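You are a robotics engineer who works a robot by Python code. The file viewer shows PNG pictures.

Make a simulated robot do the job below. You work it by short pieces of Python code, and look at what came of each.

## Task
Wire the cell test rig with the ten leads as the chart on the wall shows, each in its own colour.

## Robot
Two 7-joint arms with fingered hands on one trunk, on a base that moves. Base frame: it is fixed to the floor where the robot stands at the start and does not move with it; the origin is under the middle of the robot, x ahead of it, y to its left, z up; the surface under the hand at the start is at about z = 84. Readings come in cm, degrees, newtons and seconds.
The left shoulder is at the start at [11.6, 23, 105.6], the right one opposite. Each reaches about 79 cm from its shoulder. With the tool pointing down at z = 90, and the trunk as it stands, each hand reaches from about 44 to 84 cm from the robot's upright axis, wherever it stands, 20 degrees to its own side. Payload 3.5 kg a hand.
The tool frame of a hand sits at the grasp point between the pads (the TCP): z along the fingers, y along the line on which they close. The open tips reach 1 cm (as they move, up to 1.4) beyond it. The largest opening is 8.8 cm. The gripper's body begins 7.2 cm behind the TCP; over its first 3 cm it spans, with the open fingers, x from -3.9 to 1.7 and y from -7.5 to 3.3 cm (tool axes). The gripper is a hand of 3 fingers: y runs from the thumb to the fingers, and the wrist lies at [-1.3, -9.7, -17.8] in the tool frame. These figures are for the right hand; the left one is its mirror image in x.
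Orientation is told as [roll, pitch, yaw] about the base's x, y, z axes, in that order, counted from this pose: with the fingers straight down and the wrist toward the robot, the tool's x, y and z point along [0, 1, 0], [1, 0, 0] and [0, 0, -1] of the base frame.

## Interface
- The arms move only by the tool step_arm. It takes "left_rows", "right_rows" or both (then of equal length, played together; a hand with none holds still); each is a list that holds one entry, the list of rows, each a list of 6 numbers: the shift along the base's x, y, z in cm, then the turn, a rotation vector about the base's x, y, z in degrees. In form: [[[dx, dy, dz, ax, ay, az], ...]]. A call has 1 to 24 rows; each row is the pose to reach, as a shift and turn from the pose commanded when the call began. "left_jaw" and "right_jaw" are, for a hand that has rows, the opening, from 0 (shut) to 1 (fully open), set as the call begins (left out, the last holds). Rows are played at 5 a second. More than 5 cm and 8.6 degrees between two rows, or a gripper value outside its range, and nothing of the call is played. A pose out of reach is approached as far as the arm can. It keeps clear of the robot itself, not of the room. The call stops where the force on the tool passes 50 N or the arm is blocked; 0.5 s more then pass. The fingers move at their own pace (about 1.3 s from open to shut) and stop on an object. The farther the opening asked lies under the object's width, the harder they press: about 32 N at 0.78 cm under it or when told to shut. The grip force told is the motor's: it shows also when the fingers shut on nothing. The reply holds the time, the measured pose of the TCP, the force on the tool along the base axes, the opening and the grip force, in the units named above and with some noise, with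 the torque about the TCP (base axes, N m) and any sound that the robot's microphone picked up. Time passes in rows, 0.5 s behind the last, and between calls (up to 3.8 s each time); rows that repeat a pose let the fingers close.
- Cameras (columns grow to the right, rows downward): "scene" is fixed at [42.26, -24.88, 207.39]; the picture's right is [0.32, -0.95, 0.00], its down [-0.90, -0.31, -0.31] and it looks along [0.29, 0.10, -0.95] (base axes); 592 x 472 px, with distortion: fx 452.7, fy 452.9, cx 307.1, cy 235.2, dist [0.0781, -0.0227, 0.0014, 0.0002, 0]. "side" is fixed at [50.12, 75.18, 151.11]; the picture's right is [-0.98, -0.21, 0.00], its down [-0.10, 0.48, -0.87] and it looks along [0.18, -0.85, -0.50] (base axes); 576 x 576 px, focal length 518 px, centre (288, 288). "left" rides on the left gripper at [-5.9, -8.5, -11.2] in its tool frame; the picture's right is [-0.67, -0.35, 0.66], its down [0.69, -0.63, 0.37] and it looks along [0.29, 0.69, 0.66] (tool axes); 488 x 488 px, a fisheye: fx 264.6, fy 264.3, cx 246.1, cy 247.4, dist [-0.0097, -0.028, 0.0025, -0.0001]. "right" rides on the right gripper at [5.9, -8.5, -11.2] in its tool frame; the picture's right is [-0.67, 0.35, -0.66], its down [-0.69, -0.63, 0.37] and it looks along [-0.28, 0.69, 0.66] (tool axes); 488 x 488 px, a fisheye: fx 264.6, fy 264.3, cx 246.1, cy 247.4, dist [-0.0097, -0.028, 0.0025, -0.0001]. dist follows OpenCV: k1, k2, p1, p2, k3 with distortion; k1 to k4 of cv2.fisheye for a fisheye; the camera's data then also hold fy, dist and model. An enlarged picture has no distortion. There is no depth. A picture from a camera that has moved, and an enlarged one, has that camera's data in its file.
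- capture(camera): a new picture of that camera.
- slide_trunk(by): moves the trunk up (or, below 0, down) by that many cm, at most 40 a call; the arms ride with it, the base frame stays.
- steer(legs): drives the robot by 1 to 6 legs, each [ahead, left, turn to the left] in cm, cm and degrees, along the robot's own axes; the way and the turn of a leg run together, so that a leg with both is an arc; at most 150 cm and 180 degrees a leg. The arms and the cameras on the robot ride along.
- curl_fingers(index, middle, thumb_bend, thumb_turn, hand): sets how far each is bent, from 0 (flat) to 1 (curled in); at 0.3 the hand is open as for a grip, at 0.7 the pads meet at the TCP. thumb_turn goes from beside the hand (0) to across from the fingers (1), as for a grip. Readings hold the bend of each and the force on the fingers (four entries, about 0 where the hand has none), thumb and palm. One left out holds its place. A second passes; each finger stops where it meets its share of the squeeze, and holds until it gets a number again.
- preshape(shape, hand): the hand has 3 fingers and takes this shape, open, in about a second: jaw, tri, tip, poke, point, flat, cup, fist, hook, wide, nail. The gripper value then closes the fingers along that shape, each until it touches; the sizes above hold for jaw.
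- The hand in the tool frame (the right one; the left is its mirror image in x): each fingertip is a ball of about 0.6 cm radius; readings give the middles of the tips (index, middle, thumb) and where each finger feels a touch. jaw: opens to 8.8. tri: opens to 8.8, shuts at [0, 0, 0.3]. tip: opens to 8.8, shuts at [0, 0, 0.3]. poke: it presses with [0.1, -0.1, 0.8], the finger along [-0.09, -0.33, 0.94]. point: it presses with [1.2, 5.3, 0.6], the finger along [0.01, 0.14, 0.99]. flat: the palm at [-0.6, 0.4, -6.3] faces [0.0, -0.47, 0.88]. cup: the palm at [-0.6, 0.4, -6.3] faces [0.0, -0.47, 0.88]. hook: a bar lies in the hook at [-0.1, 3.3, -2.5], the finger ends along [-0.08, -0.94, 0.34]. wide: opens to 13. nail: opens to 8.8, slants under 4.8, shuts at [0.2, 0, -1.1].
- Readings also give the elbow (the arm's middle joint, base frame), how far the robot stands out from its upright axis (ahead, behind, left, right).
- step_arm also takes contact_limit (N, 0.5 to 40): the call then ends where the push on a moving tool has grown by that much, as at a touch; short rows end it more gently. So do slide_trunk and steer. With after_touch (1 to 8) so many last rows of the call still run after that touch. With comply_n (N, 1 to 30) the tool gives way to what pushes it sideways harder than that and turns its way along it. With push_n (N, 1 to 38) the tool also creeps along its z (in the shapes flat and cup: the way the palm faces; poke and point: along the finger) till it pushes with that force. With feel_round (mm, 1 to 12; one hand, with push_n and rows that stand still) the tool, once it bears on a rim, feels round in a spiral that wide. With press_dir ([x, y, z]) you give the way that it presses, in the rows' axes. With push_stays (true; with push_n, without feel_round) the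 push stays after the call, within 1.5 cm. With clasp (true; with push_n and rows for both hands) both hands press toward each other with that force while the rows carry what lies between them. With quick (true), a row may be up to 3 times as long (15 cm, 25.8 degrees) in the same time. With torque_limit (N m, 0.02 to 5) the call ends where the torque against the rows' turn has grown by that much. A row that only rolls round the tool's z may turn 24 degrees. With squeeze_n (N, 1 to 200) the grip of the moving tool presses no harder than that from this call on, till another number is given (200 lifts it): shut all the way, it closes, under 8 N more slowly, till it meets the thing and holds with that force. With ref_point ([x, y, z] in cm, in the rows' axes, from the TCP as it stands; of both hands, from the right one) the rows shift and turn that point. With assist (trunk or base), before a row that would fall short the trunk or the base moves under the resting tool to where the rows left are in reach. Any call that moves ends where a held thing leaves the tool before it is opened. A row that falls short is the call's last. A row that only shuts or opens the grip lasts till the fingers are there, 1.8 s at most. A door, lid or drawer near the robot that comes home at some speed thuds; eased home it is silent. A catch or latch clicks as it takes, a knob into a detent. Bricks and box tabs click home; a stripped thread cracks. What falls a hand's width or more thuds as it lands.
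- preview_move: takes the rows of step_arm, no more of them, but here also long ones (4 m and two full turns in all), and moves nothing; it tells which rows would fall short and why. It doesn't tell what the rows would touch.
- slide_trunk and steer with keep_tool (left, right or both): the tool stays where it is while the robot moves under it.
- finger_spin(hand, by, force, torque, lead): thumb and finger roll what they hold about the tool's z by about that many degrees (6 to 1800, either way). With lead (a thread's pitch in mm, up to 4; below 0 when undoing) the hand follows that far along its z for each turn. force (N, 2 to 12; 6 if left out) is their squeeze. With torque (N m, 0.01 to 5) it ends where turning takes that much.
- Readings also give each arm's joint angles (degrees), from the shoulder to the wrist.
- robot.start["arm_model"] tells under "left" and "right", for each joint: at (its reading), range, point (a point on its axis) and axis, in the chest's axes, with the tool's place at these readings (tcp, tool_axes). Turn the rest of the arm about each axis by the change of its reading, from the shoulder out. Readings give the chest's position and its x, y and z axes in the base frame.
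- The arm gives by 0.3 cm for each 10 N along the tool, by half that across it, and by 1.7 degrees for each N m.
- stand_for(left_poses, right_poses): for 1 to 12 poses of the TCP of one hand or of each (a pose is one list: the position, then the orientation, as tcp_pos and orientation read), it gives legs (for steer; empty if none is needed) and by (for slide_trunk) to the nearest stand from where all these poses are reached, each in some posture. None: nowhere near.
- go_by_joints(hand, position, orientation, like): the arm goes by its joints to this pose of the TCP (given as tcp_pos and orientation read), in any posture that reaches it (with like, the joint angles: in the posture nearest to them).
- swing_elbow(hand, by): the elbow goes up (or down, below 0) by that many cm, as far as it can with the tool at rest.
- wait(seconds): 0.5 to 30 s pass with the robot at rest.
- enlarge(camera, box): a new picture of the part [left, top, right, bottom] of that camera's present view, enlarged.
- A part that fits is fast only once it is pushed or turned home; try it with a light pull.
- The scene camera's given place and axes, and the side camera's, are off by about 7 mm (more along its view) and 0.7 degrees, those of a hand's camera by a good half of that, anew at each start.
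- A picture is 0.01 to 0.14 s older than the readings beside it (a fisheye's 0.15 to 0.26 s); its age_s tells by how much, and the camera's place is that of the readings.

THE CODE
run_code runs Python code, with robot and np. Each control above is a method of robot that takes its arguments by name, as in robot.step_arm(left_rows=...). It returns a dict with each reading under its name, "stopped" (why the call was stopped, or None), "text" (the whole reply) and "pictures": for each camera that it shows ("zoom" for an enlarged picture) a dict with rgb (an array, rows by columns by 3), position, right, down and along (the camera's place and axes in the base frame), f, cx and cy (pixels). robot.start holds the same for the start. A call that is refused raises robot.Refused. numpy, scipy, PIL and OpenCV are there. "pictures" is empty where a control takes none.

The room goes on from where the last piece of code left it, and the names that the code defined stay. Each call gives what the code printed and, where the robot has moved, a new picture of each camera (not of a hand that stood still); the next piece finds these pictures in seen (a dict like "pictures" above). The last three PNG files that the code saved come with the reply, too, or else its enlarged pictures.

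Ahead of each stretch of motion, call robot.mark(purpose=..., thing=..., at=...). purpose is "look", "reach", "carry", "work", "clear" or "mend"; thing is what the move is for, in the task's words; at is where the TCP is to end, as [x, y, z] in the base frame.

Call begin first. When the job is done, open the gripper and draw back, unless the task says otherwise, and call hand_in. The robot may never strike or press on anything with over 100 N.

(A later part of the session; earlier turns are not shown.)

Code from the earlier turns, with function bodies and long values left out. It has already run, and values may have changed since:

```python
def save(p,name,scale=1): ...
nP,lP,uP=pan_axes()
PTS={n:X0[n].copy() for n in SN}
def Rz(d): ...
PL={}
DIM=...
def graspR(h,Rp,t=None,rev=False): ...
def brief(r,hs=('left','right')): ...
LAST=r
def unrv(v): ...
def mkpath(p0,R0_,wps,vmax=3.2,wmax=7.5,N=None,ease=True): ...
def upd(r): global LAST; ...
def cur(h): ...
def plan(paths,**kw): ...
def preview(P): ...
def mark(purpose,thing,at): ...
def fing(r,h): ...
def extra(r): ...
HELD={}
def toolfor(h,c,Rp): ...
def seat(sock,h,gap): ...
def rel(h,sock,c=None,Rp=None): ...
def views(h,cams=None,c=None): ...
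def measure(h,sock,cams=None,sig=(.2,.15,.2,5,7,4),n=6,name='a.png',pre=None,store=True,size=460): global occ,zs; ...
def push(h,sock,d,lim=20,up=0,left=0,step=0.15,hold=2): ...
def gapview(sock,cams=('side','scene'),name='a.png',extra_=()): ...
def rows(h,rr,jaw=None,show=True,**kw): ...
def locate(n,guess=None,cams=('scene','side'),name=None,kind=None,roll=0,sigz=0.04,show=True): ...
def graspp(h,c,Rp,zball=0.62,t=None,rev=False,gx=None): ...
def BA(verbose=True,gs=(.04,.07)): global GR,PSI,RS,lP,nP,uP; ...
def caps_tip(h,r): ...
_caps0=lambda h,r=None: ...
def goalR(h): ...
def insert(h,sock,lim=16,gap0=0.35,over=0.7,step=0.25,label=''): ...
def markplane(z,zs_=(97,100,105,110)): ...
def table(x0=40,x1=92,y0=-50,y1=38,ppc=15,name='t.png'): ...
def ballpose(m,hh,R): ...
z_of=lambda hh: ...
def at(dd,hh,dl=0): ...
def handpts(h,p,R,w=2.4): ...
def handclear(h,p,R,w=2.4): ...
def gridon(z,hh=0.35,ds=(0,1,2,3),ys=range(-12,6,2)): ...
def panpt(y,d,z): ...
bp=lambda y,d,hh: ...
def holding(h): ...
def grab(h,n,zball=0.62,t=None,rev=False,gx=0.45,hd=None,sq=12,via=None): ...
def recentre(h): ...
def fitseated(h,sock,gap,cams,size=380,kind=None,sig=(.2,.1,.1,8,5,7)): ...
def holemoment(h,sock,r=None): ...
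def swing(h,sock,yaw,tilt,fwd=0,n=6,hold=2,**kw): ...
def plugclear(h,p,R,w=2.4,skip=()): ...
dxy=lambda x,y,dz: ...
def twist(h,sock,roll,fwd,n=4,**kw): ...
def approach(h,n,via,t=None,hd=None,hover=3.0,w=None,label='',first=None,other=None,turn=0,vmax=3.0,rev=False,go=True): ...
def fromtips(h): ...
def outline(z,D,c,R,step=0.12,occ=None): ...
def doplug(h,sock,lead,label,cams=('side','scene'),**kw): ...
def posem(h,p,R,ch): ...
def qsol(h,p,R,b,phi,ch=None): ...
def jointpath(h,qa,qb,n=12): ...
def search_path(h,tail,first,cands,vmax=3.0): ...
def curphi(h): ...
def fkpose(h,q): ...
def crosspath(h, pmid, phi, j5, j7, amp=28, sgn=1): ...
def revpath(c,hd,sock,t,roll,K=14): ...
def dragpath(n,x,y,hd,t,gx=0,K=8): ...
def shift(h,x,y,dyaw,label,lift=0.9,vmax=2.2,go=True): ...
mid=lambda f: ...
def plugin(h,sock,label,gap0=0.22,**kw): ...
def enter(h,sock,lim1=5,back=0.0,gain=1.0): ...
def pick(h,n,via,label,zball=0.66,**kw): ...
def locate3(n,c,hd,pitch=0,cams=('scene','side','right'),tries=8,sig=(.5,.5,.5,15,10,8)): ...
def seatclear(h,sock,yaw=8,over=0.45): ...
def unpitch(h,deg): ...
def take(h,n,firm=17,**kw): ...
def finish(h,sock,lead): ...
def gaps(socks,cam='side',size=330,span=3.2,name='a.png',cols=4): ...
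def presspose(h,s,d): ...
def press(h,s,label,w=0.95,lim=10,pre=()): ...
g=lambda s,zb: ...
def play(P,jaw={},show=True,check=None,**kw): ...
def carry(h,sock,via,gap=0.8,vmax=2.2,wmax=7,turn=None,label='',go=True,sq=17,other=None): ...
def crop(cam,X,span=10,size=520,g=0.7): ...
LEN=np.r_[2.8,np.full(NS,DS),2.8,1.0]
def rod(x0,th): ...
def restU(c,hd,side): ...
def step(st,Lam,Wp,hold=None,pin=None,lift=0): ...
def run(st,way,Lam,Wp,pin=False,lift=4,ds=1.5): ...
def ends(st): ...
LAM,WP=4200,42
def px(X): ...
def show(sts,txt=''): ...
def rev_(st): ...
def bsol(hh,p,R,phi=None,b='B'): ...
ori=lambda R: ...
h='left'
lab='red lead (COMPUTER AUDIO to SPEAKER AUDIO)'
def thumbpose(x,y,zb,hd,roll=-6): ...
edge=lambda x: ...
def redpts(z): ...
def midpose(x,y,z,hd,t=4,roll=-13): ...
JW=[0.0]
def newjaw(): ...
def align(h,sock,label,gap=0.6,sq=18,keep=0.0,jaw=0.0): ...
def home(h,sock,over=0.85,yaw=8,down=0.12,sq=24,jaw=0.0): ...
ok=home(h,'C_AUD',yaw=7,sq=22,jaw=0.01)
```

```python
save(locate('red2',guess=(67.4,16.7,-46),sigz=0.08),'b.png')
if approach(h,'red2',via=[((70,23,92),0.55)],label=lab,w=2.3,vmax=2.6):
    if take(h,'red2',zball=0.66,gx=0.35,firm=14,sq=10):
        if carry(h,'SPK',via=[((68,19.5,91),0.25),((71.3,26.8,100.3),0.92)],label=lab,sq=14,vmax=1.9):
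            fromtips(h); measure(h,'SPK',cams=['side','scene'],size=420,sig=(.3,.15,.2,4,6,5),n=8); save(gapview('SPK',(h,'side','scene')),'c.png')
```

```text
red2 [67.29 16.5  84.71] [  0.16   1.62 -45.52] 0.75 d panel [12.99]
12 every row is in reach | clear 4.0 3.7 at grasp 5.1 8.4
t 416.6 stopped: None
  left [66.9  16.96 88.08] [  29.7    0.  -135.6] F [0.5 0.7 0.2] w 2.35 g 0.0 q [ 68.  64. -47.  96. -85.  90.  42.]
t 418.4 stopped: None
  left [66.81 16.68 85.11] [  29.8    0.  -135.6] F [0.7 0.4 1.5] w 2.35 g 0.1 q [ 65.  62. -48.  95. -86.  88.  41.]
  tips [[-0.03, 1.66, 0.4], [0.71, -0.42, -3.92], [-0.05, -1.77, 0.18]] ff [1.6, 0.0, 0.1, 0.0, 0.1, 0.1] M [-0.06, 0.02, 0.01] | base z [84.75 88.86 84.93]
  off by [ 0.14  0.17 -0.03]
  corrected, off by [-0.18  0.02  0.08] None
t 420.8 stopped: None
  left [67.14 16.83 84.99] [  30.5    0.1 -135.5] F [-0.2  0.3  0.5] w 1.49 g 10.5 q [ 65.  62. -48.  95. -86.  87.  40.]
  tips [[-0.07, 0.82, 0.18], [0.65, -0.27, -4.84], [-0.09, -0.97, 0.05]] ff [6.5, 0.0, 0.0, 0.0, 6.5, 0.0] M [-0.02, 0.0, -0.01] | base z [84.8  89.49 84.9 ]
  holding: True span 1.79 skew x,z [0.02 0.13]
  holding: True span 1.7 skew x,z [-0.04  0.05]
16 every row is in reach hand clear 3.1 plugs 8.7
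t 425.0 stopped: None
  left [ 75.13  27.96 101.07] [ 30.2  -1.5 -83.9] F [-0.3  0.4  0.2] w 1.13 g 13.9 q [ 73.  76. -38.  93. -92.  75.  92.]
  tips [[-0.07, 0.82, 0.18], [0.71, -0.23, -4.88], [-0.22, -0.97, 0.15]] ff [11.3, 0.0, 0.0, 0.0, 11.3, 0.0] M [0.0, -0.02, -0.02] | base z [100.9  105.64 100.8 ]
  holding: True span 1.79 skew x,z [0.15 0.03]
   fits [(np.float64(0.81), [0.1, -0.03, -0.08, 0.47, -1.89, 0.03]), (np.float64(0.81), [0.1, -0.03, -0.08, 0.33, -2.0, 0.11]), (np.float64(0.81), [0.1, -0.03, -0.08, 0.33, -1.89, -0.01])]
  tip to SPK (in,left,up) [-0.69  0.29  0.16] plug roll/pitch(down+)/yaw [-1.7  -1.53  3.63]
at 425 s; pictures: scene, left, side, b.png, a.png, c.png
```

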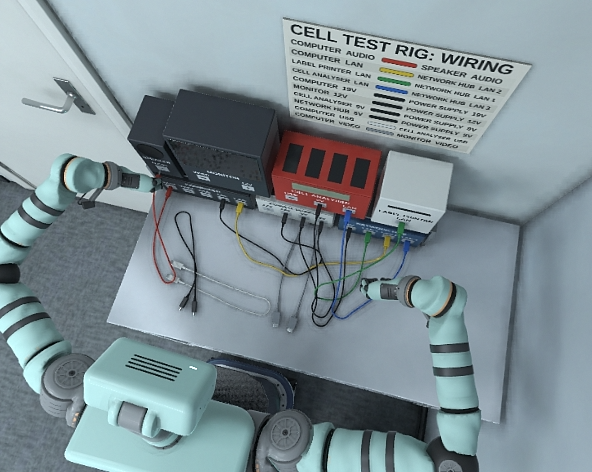

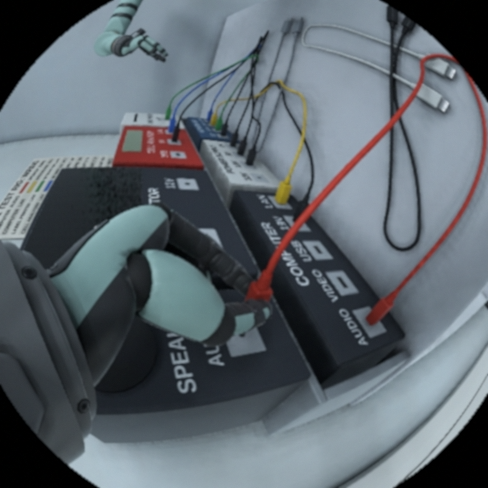

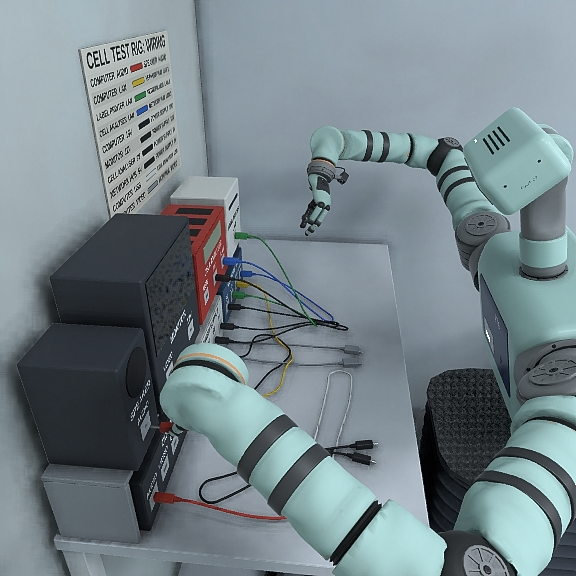

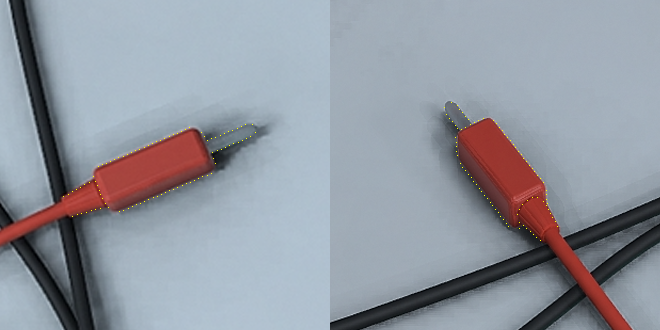

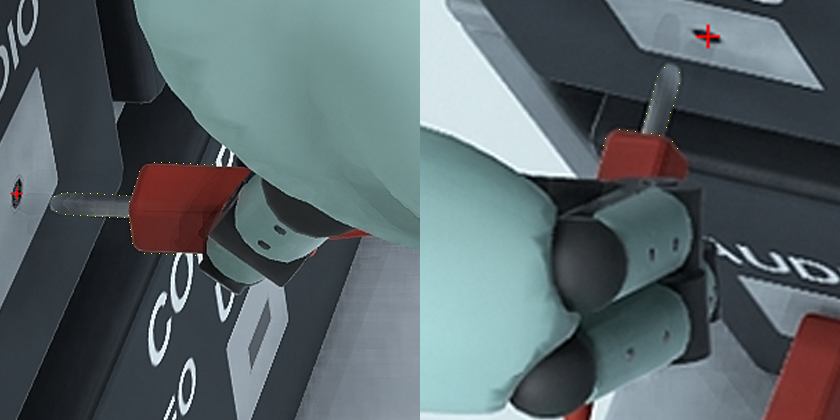

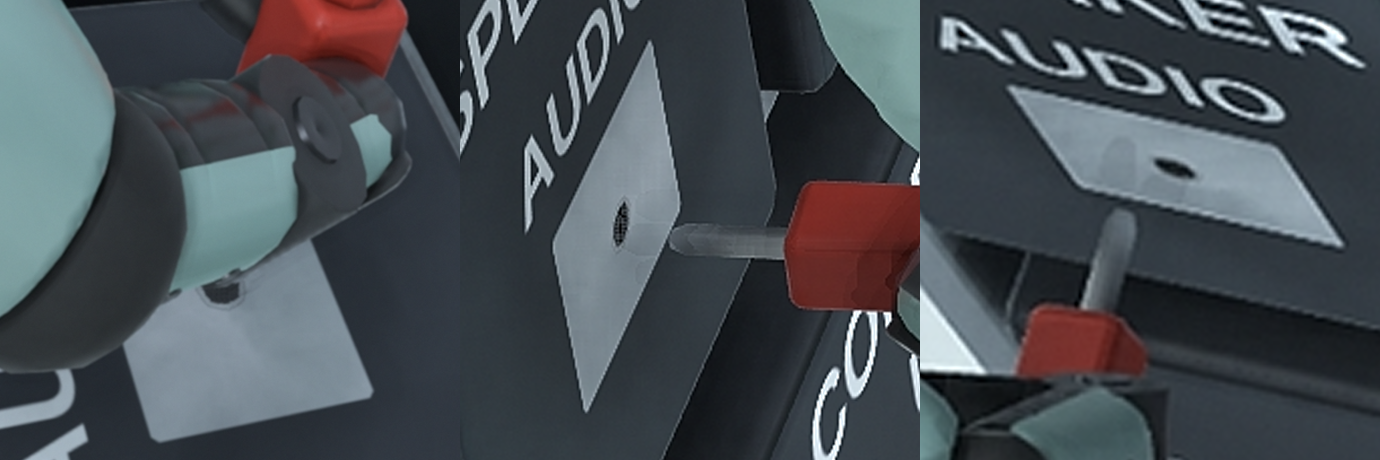

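```python
def careful(h,sock,lead,label,cams=('side','scene'),sq=14,gap=0.35,yaw=7,sqh=22,**kw):
    align(h,sock,label,gap=gap,sq=sq,jaw=0.0)
    measure(h,sock,cams=list(cams),size=420,sig=(.15,.15,.15,2,3,3),n=6,name='b.png'); e=rel(h,sock)
    if abs(e[1])>0.3 or abs(e[2])>0.3: print('CHECK'); return False
    ok=enter(h,sock,lim1=4,gain=0.9) and home(h,sock,yaw=yaw,sq=sqh,jaw=0.01,**kw); print('SNAP' if ok else 'no snap')
    save(gapview(sock,(h,'side','scene')),'a.png')
    if ok: finish(h,sock,lead)
    return ok
print(seatclear(h,'SPK',7))
if careful(h,'SPK','red','red lead into SPEAKER AUDIO'): im=table(x0=42,x1=86,y0=-20,y1=40,ppc=18)
```

```text
[ 3.1  1.6  4.7 10.9]
t 426.5 stopped: None
  left [ 75.51  27.87 100.92] [ 28.8  -1.7 -87.5] F [-0.3  0.2  0. ] w 1.13 g 14.2 q [ 75.  74. -39.  89. -90.  79.  85.]
  tips [[-0.07, 0.82, 0.18], [0.71, -0.23, -4.88], [-0.03, -0.95, 0.13]] ff [11.6, 0.0, 0.0, 0.1, 11.6, 0.0] M [0.0, -0.04, -0.01] | base z [100.75 105.53 100.76]
   fits [(np.float64(0.81), [-0.03, -0.05, 0.08, 0.1, -0.1, 0.28]), (np.float64(0.8), [-0.03, -0.05, 0.08, 0.12, -0.05, 0.27]), (np.float64(0.8), [-0.03, -0.05, 0.08, 0.09, -0.14, 0.21])]
  tip to SPK (in,left,up) [-0.35 -0.08  0.01] plug roll/pitch(down+)/yaw [-1.72 -0.21  0.28]
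  tip to SPK (in,left,up) [-0.35 -0.08  0.01] plug roll/pitch(down+)/yaw [-1.72 -0.21  0.28]
  tip to SPK (in,left,up) [-0.35 -0.08  0.01] plug roll/pitch(down+)/yaw [-1.72 -0.21  0.28]
  tip to SPK (in,left,up) [0.44 0.12 0.14] plug roll/pitch(down+)/yaw [-1.72 -0.21  0.28]
  entry F [-0.6   0.06  0.1 ] stopped in row 7 (left hand): the force on the tool changed by as much as was asked; the commanded pose now lies on the row's line, as far along as the tool got
  tip to SPK (in,left,up) [0.44 0.12 0.14] plug roll/pitch(down+)/yaw [-1.72 -0.21  0.28]
t 431.7 stopped: None
  left [ 77.54  28.23 100.95] [ 28.7  -2.  -94.5] F [-16.8  -2.5   2.5] w 0.9 g 22.1 q [ 80.  69. -42.  76. -88.  88.  70.]
  > heard: snap
  F in panel axes [-16.97  -0.81   2.5 ]
  tips [[-0.13, 0.84, 0.29], [0.71, -0.23, -4.88], [-0.39, -0.76, 0.27]] ff [23.7, 0.0, 0.1, 0.0, 22.3, 0.0] M [-0.01, -0.03, -0.01] | base z [100.66 105.56 100.5 ]
  tip to SPK (in,left,up) [ 1.68 -0.33  0.03] plug roll/pitch(down+)/yaw [-2.01 -0.09 -6.73]
  moment at hole [-0.87 -4.03  1.52]
SNAP
  pull [ 2.03 -0.81  2.9 ] moved [-0.43  0.1  -0.02]
t 434.2 stopped: None
  left [ 77.21  28.2  100.79] [ 28.9  -1.7 -94.3] F [-0.1 -0.3 -0.1] w 2.33 g 0.0 q [ 79.  70. -41.  80. -88.  86.  71.]
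at 434 s; pictures: scene, left, side, b.png, a.png, t.png
```

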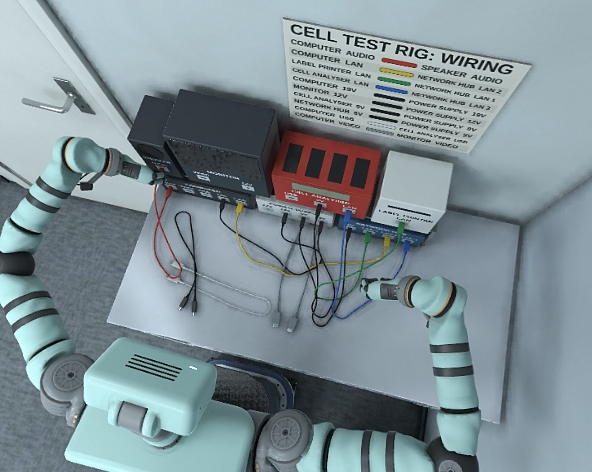

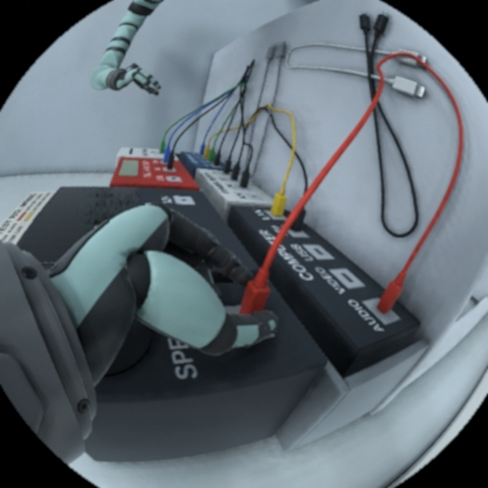

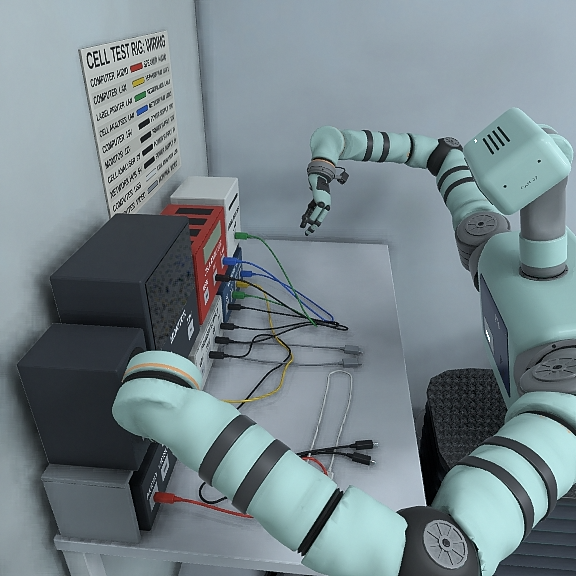

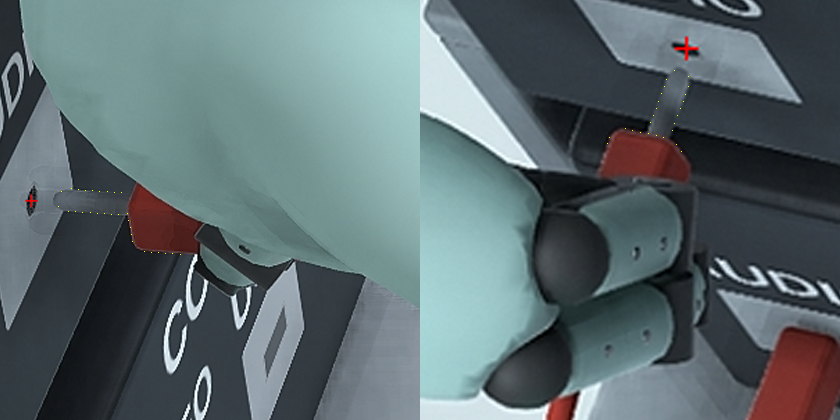

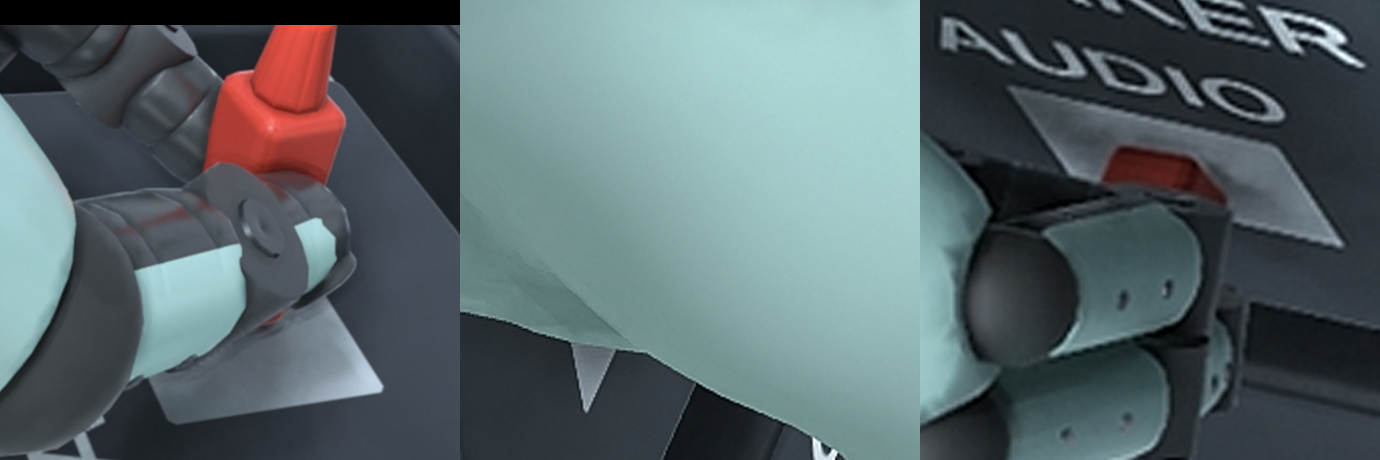

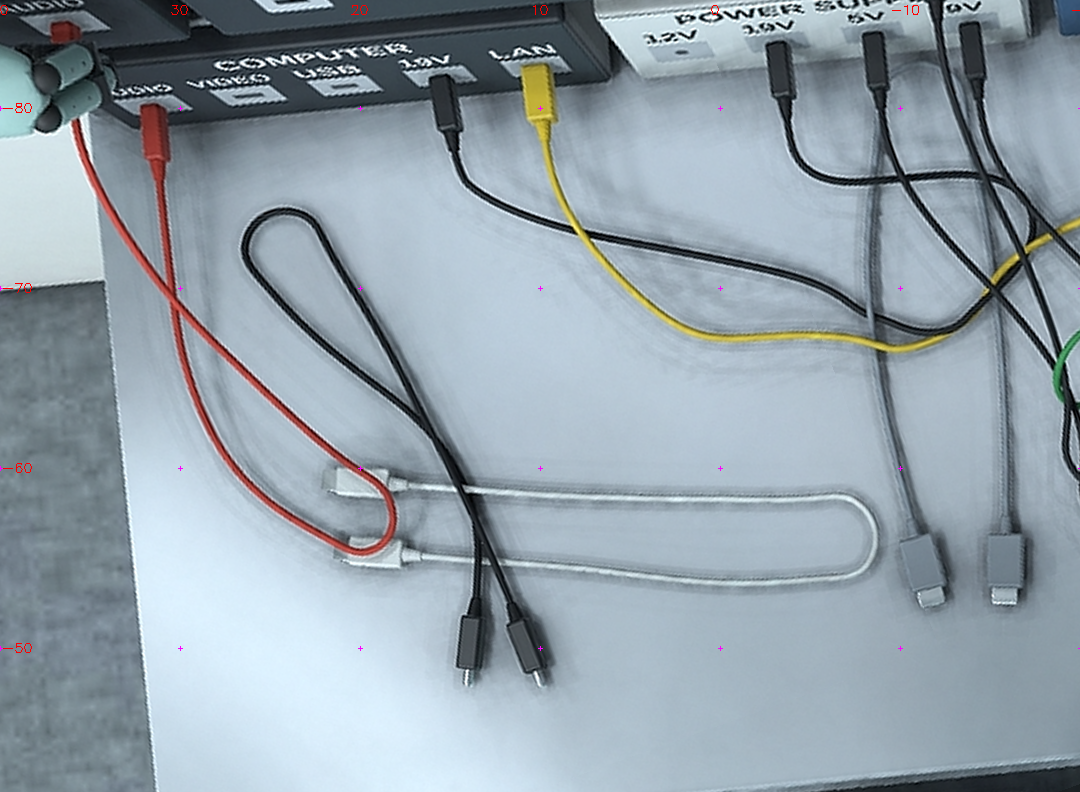

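```python
a=locate('kA2',guess=(50.1,10.7,-160),sigz=0.03); b=locate('kA1',guess=(50.2,13.9,177),sigz=0.03); save(np.hstack([a,b]),'c.png')
bg=table(x0=36,x1=86,y0=-20,y1=60,ppc=8,name='t.png')
def fromtrace(pts,side):
    pts=np.array(pts,float); s=np.r_[0,np.cumsum(np.linalg.norm(np.diff(pts,axis=0),axis=1))]; t=np.r_[0,np.cumsum(LEN[:-1])]*s[-1]/LEN[:-1].sum(); print('trace length',s[-1].round(1),LEN[:-1].sum())
    X=np.c_[np.interp(t,s,pts[:,0]),np.interp(t,s,pts[:,1])]; d=np.diff(X,axis=0); th=np.unwrap(np.arctan2(d[:,1],d[:,0])); return X[0],np.r_[th,th[-1]],restU((0,0),0,side)[2]
k0=fromtrace([(50.1,10.7),(58,13.7),(65,17.4),(73,21.8),(74.3,23.5),(73.8,25.6),(71.8,26.4),(69.5,25.3),(65.5,21),(62.5,16.5),(58,13.7),(54,13.4),(50.2,13.9)],1)
k0=(k0[0],k0[1]+2*np.pi*np.round((np.radians(380)-k0[1][0])/(2*np.pi)),k0[2]); k0=step(k0,LAM,WP); print(np.degrees(k0[1][0])-180)
ims=[]
for nm,w in (('a',[(51,6,235),(59,0,300),(71,0,355),(80.3,1.1,365.7)]),('b',[(53,3,215),(62,-3,260),(72,-2,325),(76,0.7,362),(80.3,1.1,365.7)]),('c',[(54,8,250),(63,4,320),(73,1,362),(80.3,1.1,365.7)])):
    s1=run(k0,w[:2],LAM,WP,lift=6); s=run(s1,w[2:],LAM,WP); ims.append(show([k0,s1,s],nm)); print(nm,ends(s))
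ims.append(np.zeros_like(ims[0])); save(np.vstack([np.hstack(ims[i:i+2]) for i in (0,2)]),'a.png')
```

```text
kA2 [50.09 10.65 84.77] [  -1.23    2.1  -159.77] 0.63 d panel [30.69]
kA1 [50.26 13.7  84.74] [  0.11   1.76 173.34] 0.65 d panel [30.22]
trace length 58.9 58.79999999999998
201.6212946259115
a (array([47.2, 12.6]), -152, array([74.2, 22.3]))
b (array([48.5, 13.1]), -161, array([75.6, 22.5]))
c (array([48.3, 12.9]), -150, array([75.3, 22.5]))
at 434 s; pictures: c.png, t.png, a.png
```

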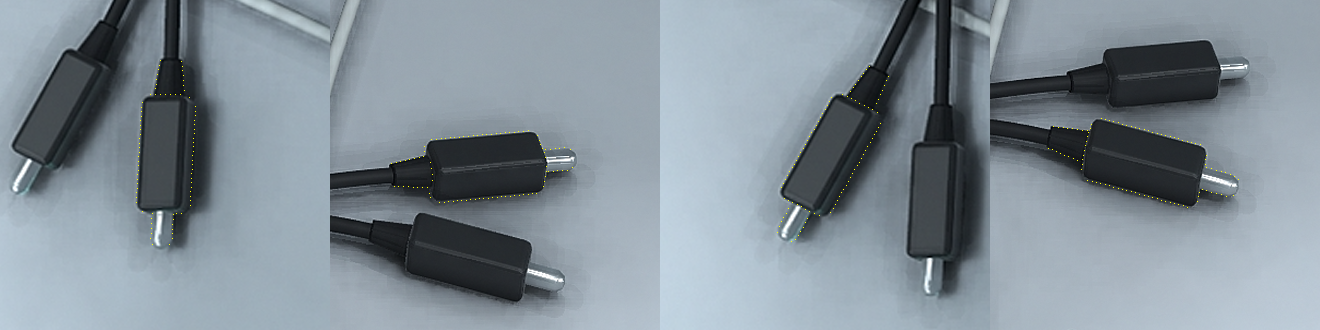

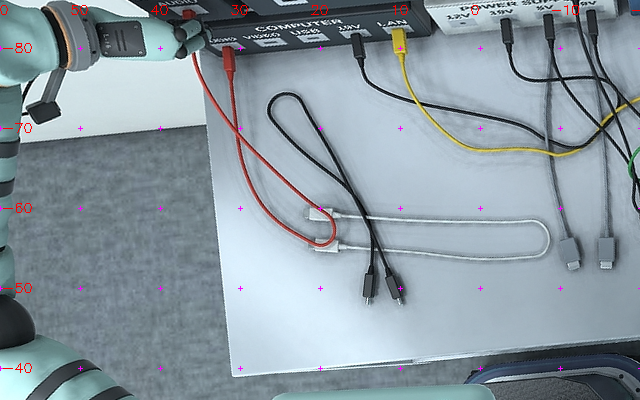

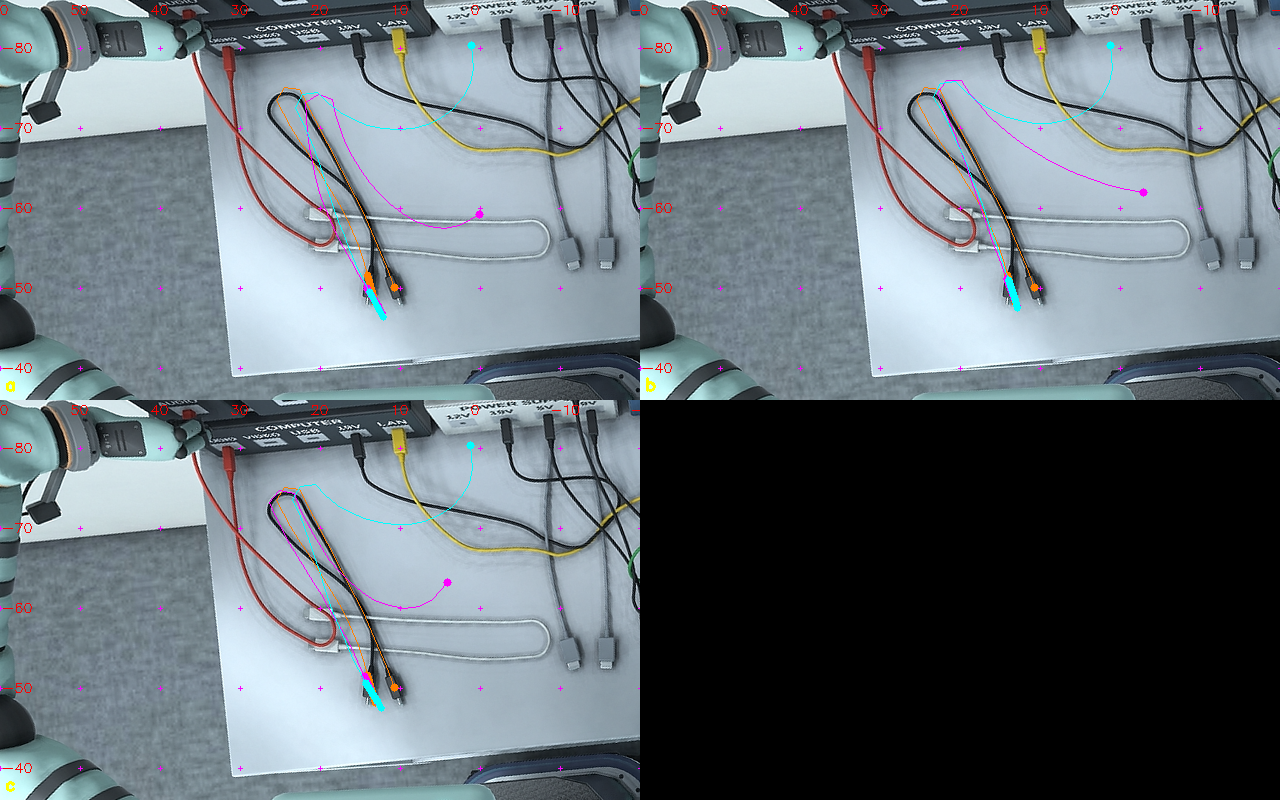

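```python
lab='black lead (MONITOR 12V to POWER SUPPLY 12V)'
if approach(h,'kA2',via=[((66,24,104),0.25),((55,15,96),0.8)],label=lab,w=2.0,turn=-1,vmax=3.0):
    old=PL['kA2']; save(locate('kA2',sigz=0.03),'b.png'); print(old[0]); PL['kA2']=old
    fing(LAST,h); gaps(['C_AUD','SPK'],cols=2,name='c.png')
```

```text
26 every row is in reach | clear 4.5 5.0 at grasp 14.7 9.0
t 440.8 stopped: None
  left [50.68 11.   88.08] [ 30.    0.3 110.2] F [-0.6 -0.1  0.2] w 2.03 g 0.1 q [ 103.   43.  -87.  108. -109.  140.  -51.]
kA2 [50.06 10.62 84.79] [  -0.99    0.72 -159.22] 0.39 d panel [30.72]
[50.09 10.65 84.77]
  tips [[-0.01, 1.69, 0.33], [0.78, -0.32, -3.87], [0.04, -1.69, 0.38]] ff [0.1, 0.0, 0.1, 0.0, 0.1, 0.1] M [-0.01, -0.02, -0.02] | base z [87.78 91.82 87.78]
at 441 s; pictures: scene, left, side, b.png, c.png
```

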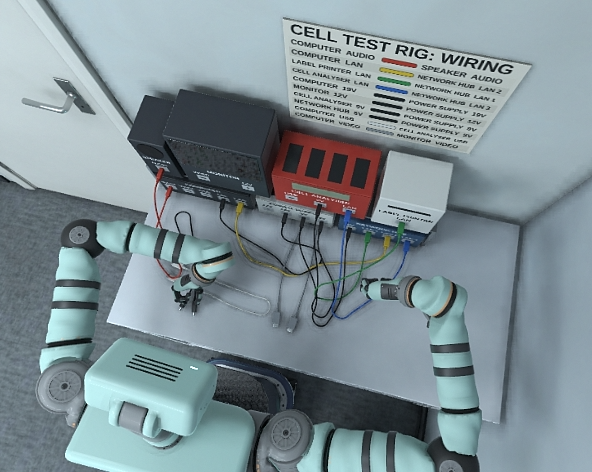

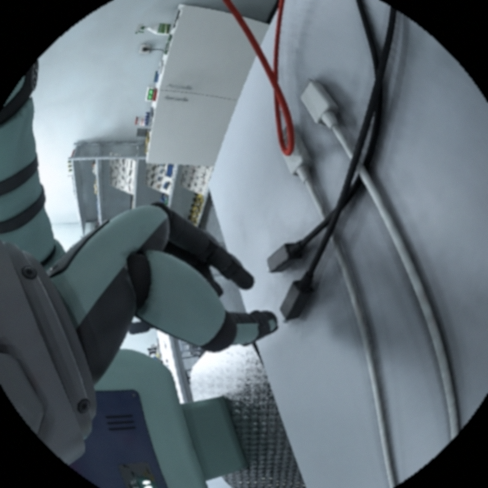

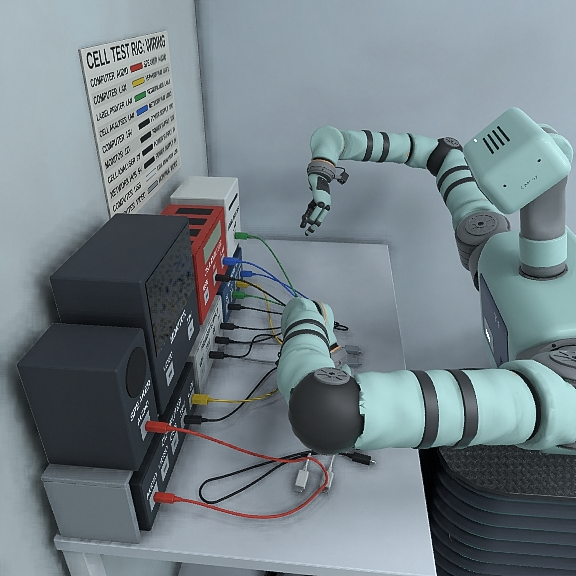

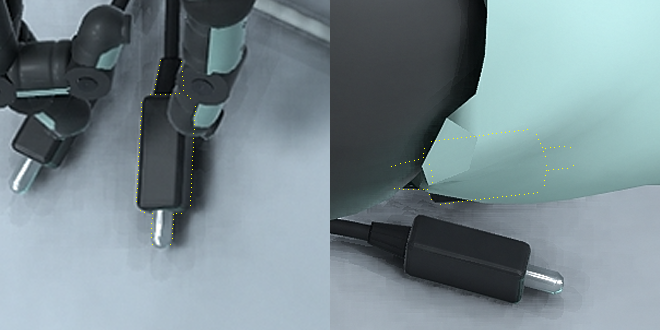

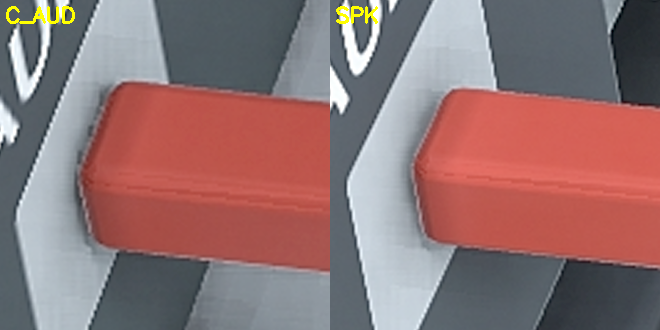

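```python
if take(h,'kA2',zball=0.68,gx=0.35,firm=15,sq=11):
    if carry(h,'P_12',via=[((53,4,89.5),0.1),((61.5,-2,91.5),0.4),((71,-1,91.5),0.82)],label=lab,sq=15,turn=1,vmax=2.0):
        fromtips(h); measure(h,'P_12',cams=['side','scene'],size=420,sig=(.3,.15,.2,4,6,5),n=8); save(gapview('P_12',(h,'side','scene','right')),'c.png')
```

```text
t 442.5 stopped: None
  left [50.45 10.88 85.23] [ 30.1  -0.4 110.2] F [-0.6  0.  -0.4] w 2.03 g 0.0 q [ 100.   40.  -89.  107. -111.  137.  -49.]
  tips [[-0.01, 1.69, 0.33], [0.78, -0.32, -3.87], [0.04, -1.69, 0.38]] ff [0.0, 0.1, 0.1, 0.0, 0.0, 0.0] M [0.03, 0.01, 0.0] | base z [84.95 88.97 84.91]
  off by [ 0.1  -0.06 -0.13]
  corrected, off by [-0.03  0.09  0.05] None
t 444.6 stopped: None
  left [50.52 10.84 85.16] [ 30.2  -0.1 110.2] F [-1.2  1.4  4.4] w 0.22 g 9.7 q [ 100.   40.  -89.  107. -111.  137.  -50.]
  tips [[0.0, 1.23, 0.51], [0.78, -0.32, -3.87], [-0.01, -1.02, 0.39]] ff [6.1, 0.0, 0.1, 0.0, 2.2, 0.0] M [0.09, 0.04, 0.03] | base z [84.72 88.9  84.82]
  holding: True span 2.25 skew x,z [0.01 0.12]
  holding: True span 1.89 skew x,z [-0.06  0.04]
30 every row is in reach hand clear 2.8 plugs 2.2
  midway F [-0.4, -0.1, 0.1]
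  holding: True span 1.81 skew x,z [0.03 0.02]
t 453.3 stopped: None
  left [78.17  0.87 88.26] [ 29.8  -1.2 -83.7] F [ 0.8 -0.1 -0.2] w 0.54 g 6.6 q [  68.   25.  -33.   91. -150.   83.  114.]
  tips [[0.03, 0.93, 0.38], [0.81, -0.18, -4.85], [-0.06, -0.84, 0.3]] ff [6.6, 0.0, 0.1, 0.0, 6.7, 0.0] M [0.01, -0.02, -0.04] | base z [87.96 92.87 87.95]
  holding: True span 1.77 skew x,z [0.09 0.08]
   fits [(np.float64(0.72), [-0.07, 0.03, 0.22, 0.78, -1.04, 0.23]), (np.float64(0.72), [-0.07, 0.03, 0.23, 0.74, -1.03, 0.24]), (np.float64(0.72), [-0.07, 0.03, 0.22, 0.8, -1.01, 0.22])]
  tip to P_12 (in,left,up) [-0.89  0.08 -0.04] plug roll/pitch(down+)/yaw [ 0.56 -0.64  3.26]
at 453 s; pictures: scene, left, side, a.png, c.png
```

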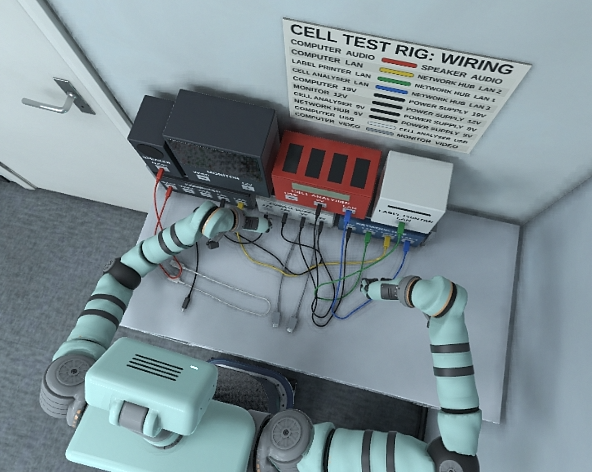

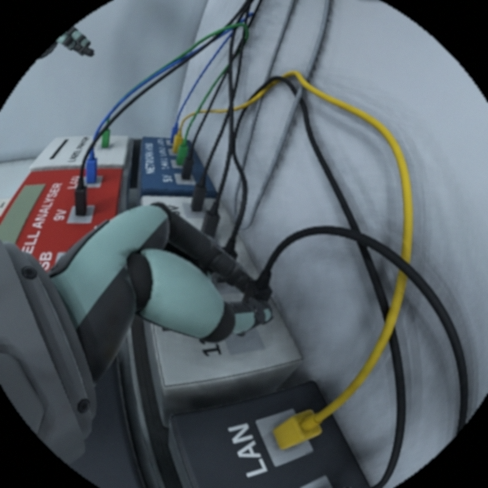

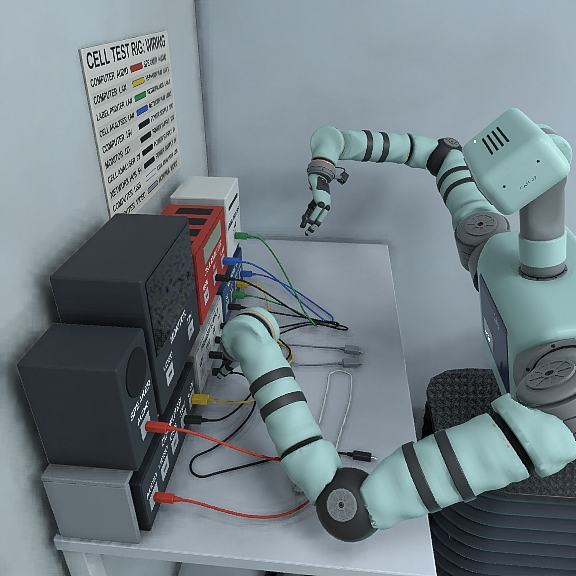

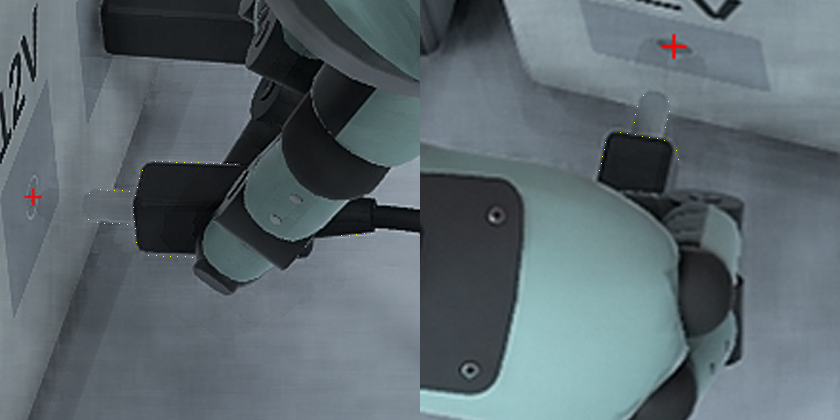

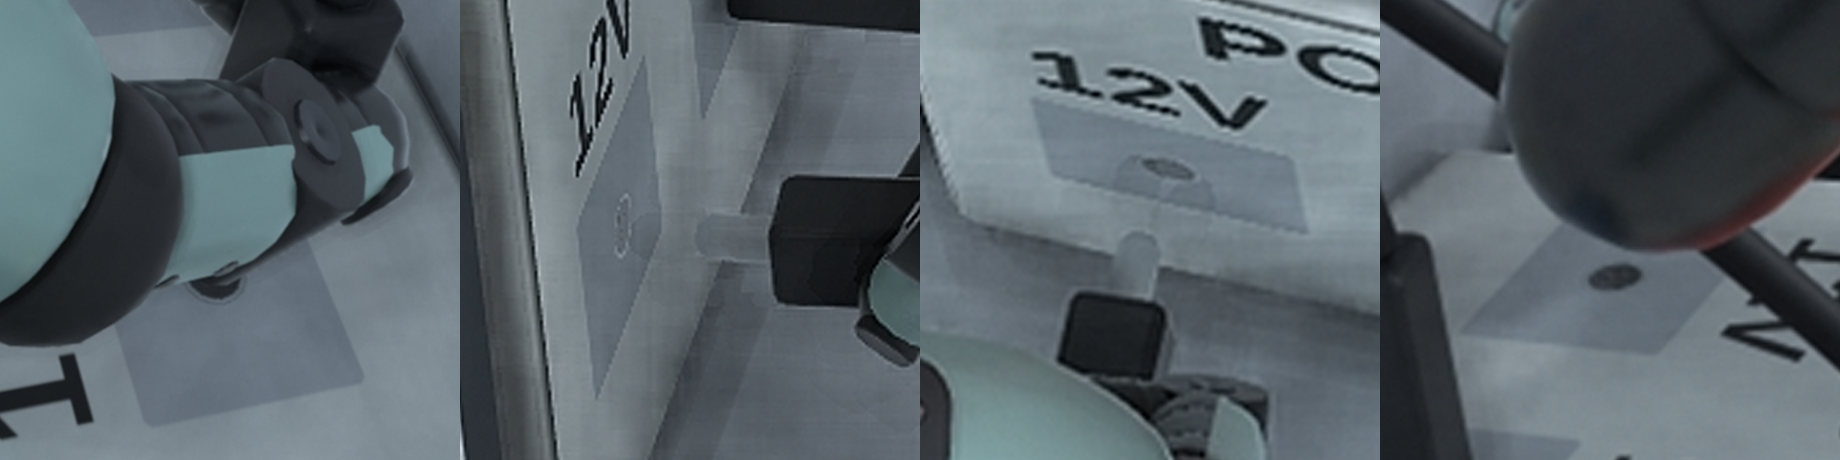

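```python
print(LAST['left_elbow'],seatclear(h,'P_12',8))
if LAST['left_elbow'][2]>92:
    if careful(h,'P_12','black','black lead into POWER SUPPLY 12V',sq=15,yaw=8,sqh=24): im=table(x0=42,x1=86,y0=-20,y1=40,ppc=18)
```

```text
[50.44, 29.14, 92.86] [3.1 1.3 1.5 9.1]
t 454.2 stopped: None
  left [78.64  1.05 88.51] [ 29.4  -1.1 -86.9] F [ 0.4  0.8 -0.5] w 0.52 g 6.6 q [  69.   25.  -33.   88. -145.   83.  109.]
  tips [[0.03, 0.93, 0.38], [0.81, -0.18, -4.85], [-0.06, -0.84, 0.3]] ff [6.4, 0.0, 0.0, 0.0, 6.4, 0.0] M [0.0, -0.02, 0.03] | base z [88.21 93.13 88.2 ]
   fits [(np.float64(0.78), [0.02, -0.07, -0.09, 0.61, 0.57, -0.94]), (np.float64(0.78), [0.02, -0.07, -0.09, 0.55, 0.58, -0.94]), (np.float64(0.78), [0.02, -0.07, -0.09, 0.61, 0.57, -0.93])]
  tip to P_12 (in,left,up) [-0.38 -0.06  0.07] plug roll/pitch(down+)/yaw [ 1.29  0.34 -0.87]
  tip to P_12 (in,left,up) [-0.38 -0.06  0.07] plug roll/pitch(down+)/yaw [ 1.29  0.34 -0.87]
  tip to P_12 (in,left,up) [-0.38 -0.06  0.07] plug roll/pitch(down+)/yaw [ 1.29  0.34 -0.87]
  tip to P_12 (in,left,up) [ 0.31 -0.06 -0.16] plug roll/pitch(down+)/yaw [ 1.29  0.44 -0.88]
  entry F [-3.17  0.42 -0.2 ] None
  tip to P_12 (in,left,up) [ 0.31 -0.06 -0.16] plug roll/pitch(down+)/yaw [ 1.29  0.44 -0.88]
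t 458.6 stopped: None
  left [80.3   1.31 88.53] [ 28.7  -1.3 -95. ] F [-15.9  -4.6   1.6] w 0.42 g 23.7 q [  72.   25.  -32.   78. -135.   82.   94.]
  > heard: snap
  F in panel axes [-16.28  -2.99   1.6 ]
  tips [[-0.1, 0.95, 0.39], [0.81, -0.18, -4.85], [-0.22, -0.69, 0.23]] ff [27.4, 0.0, 0.0, 0.0, 24.0, 0.0] M [-0.02, 0.06, -0.04] | base z [88.16 93.17 88.21]
  tip to P_12 (in,left,up) [ 1.25 -0.37  0.05] plug roll/pitch(down+)/yaw [ 1.11  1.05 -8.99]
  moment at hole [-0.04  2.79  3.47]
SNAP
  pull [ 0.16 -2.43  0.9 ] moved [-0.27  0.25 -0.12]
t 461.3 stopped: None
  left [79.93  1.6  88.43] [ 29.1  -1.1 -94.8] F [ 0.7  0.  -0.1] w 2.46 g 0.0 q [  71.   25.  -32.   80. -136.   83.   95.]
at 461 s; pictures: scene, left, side, b.png, a.png, t.png
```

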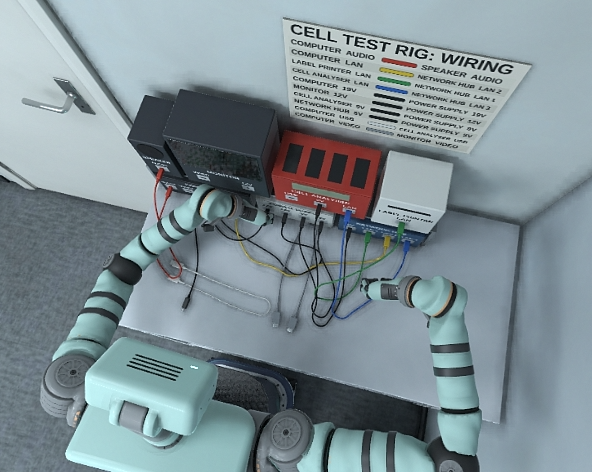

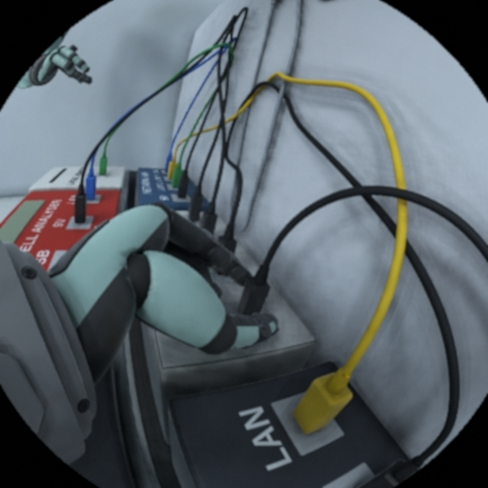

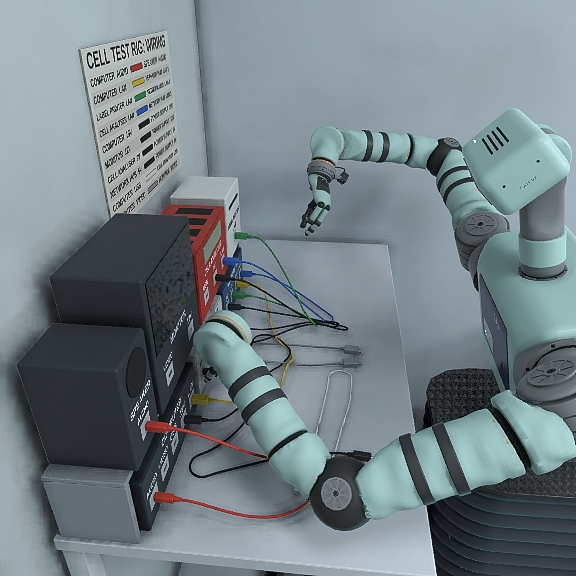

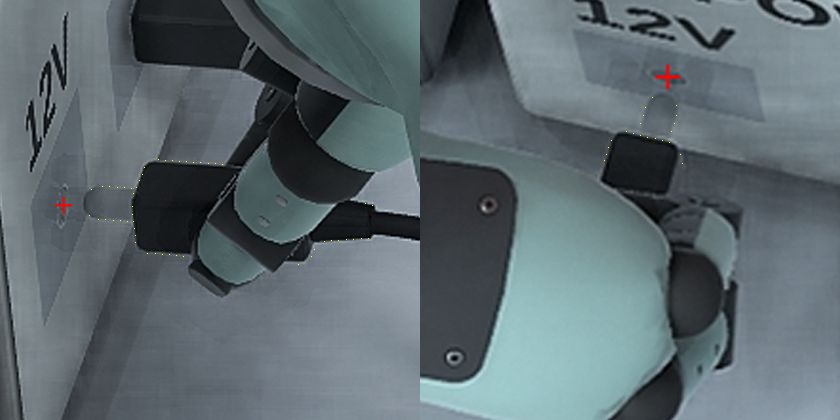

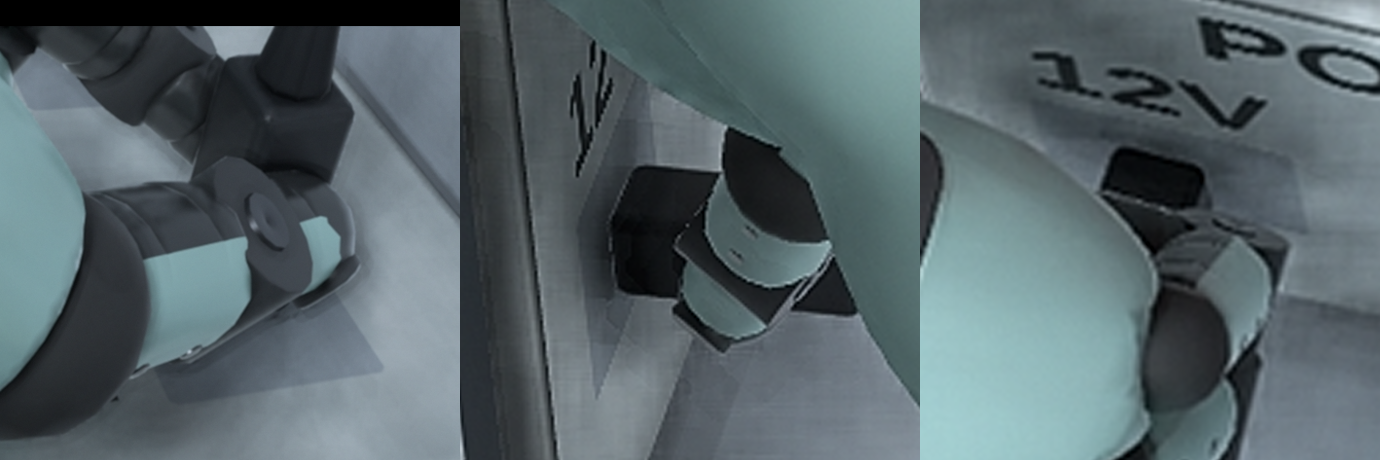

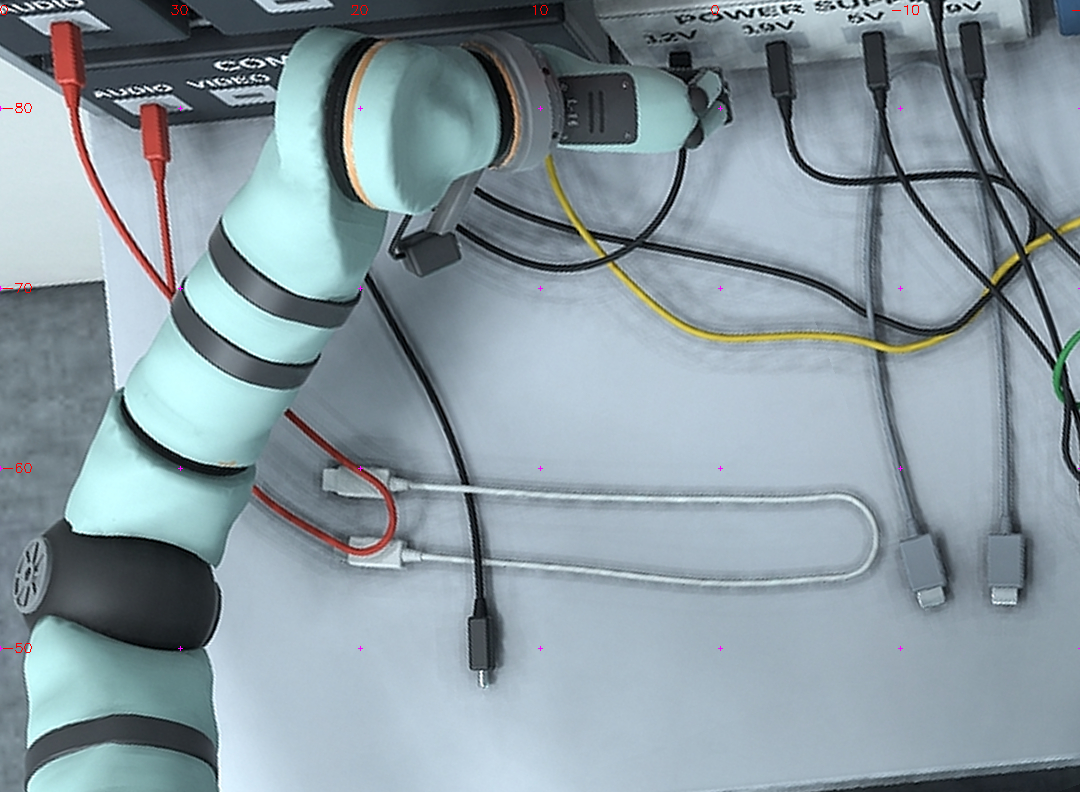

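```python
p0,R0_=cur(h); pw=np.array([54,36,100.]); mark('clear','black lead',pw)
r=rows(h,[-R0_[:,2]*1.0,-R0_[:,2]*2.4-nP*0.2,-R0_[:,2]*3.8-nP*0.6],show=False); print(r['left_elbow'])
r=upd(robot.swing_elbow(hand='left',by=20)); print(r['left_elbow'],r['stopped']); brief(r,[h])
P=plan({h:[(np.array([68,10,102.]),graspR(h,Rz(-12),30)),(np.array([60,24,103.]),graspR(h,Rz(-45),30)),(pw,graspR(h,Rz(-80),25))]},vmax=3.4)
txt=preview(P); print(txt.split('\n')[0],len(P[h]),min(handclear(h,p,R).min() for p,R in P[h]))
if txt.startswith('every row') and r['left_elbow'][2]>105:
    r=play(P); print(r['left_elbow'])
    im=table(x0=42,x1=86,y0=-20,y1=40,ppc=18); save(np.hstack([crop('scene',[57.5,17,85],12,520),crop('side',[57.5,17,85],12,520)]),'a.png')
```

```text
[51.67, 30.21, 95.38]
[52.35, 33.3, 115.48] None
t 463.9 stopped: None
  left [77.59  1.62 91.8 ] [ 29.2  -1.1 -94.8] F [-0.2  0.2 -0.4] w 2.42 g 0.0 q [111.  48. -96.  90. -71.  32. 114.]
every row is in reach 17 3.6
t 467.7 stopped: None
  left [54.1  36.   99.95] [  25.3    0.1 -169.9] F [ 0.1  0.4 -0.1] w 2.42 g 0.0 q [109.  96. -93.  95. -93. 144. -35.]
[33.95, 48.9, 117.49]
at 468 s; pictures: scene, left, side, t.png, a.png
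```

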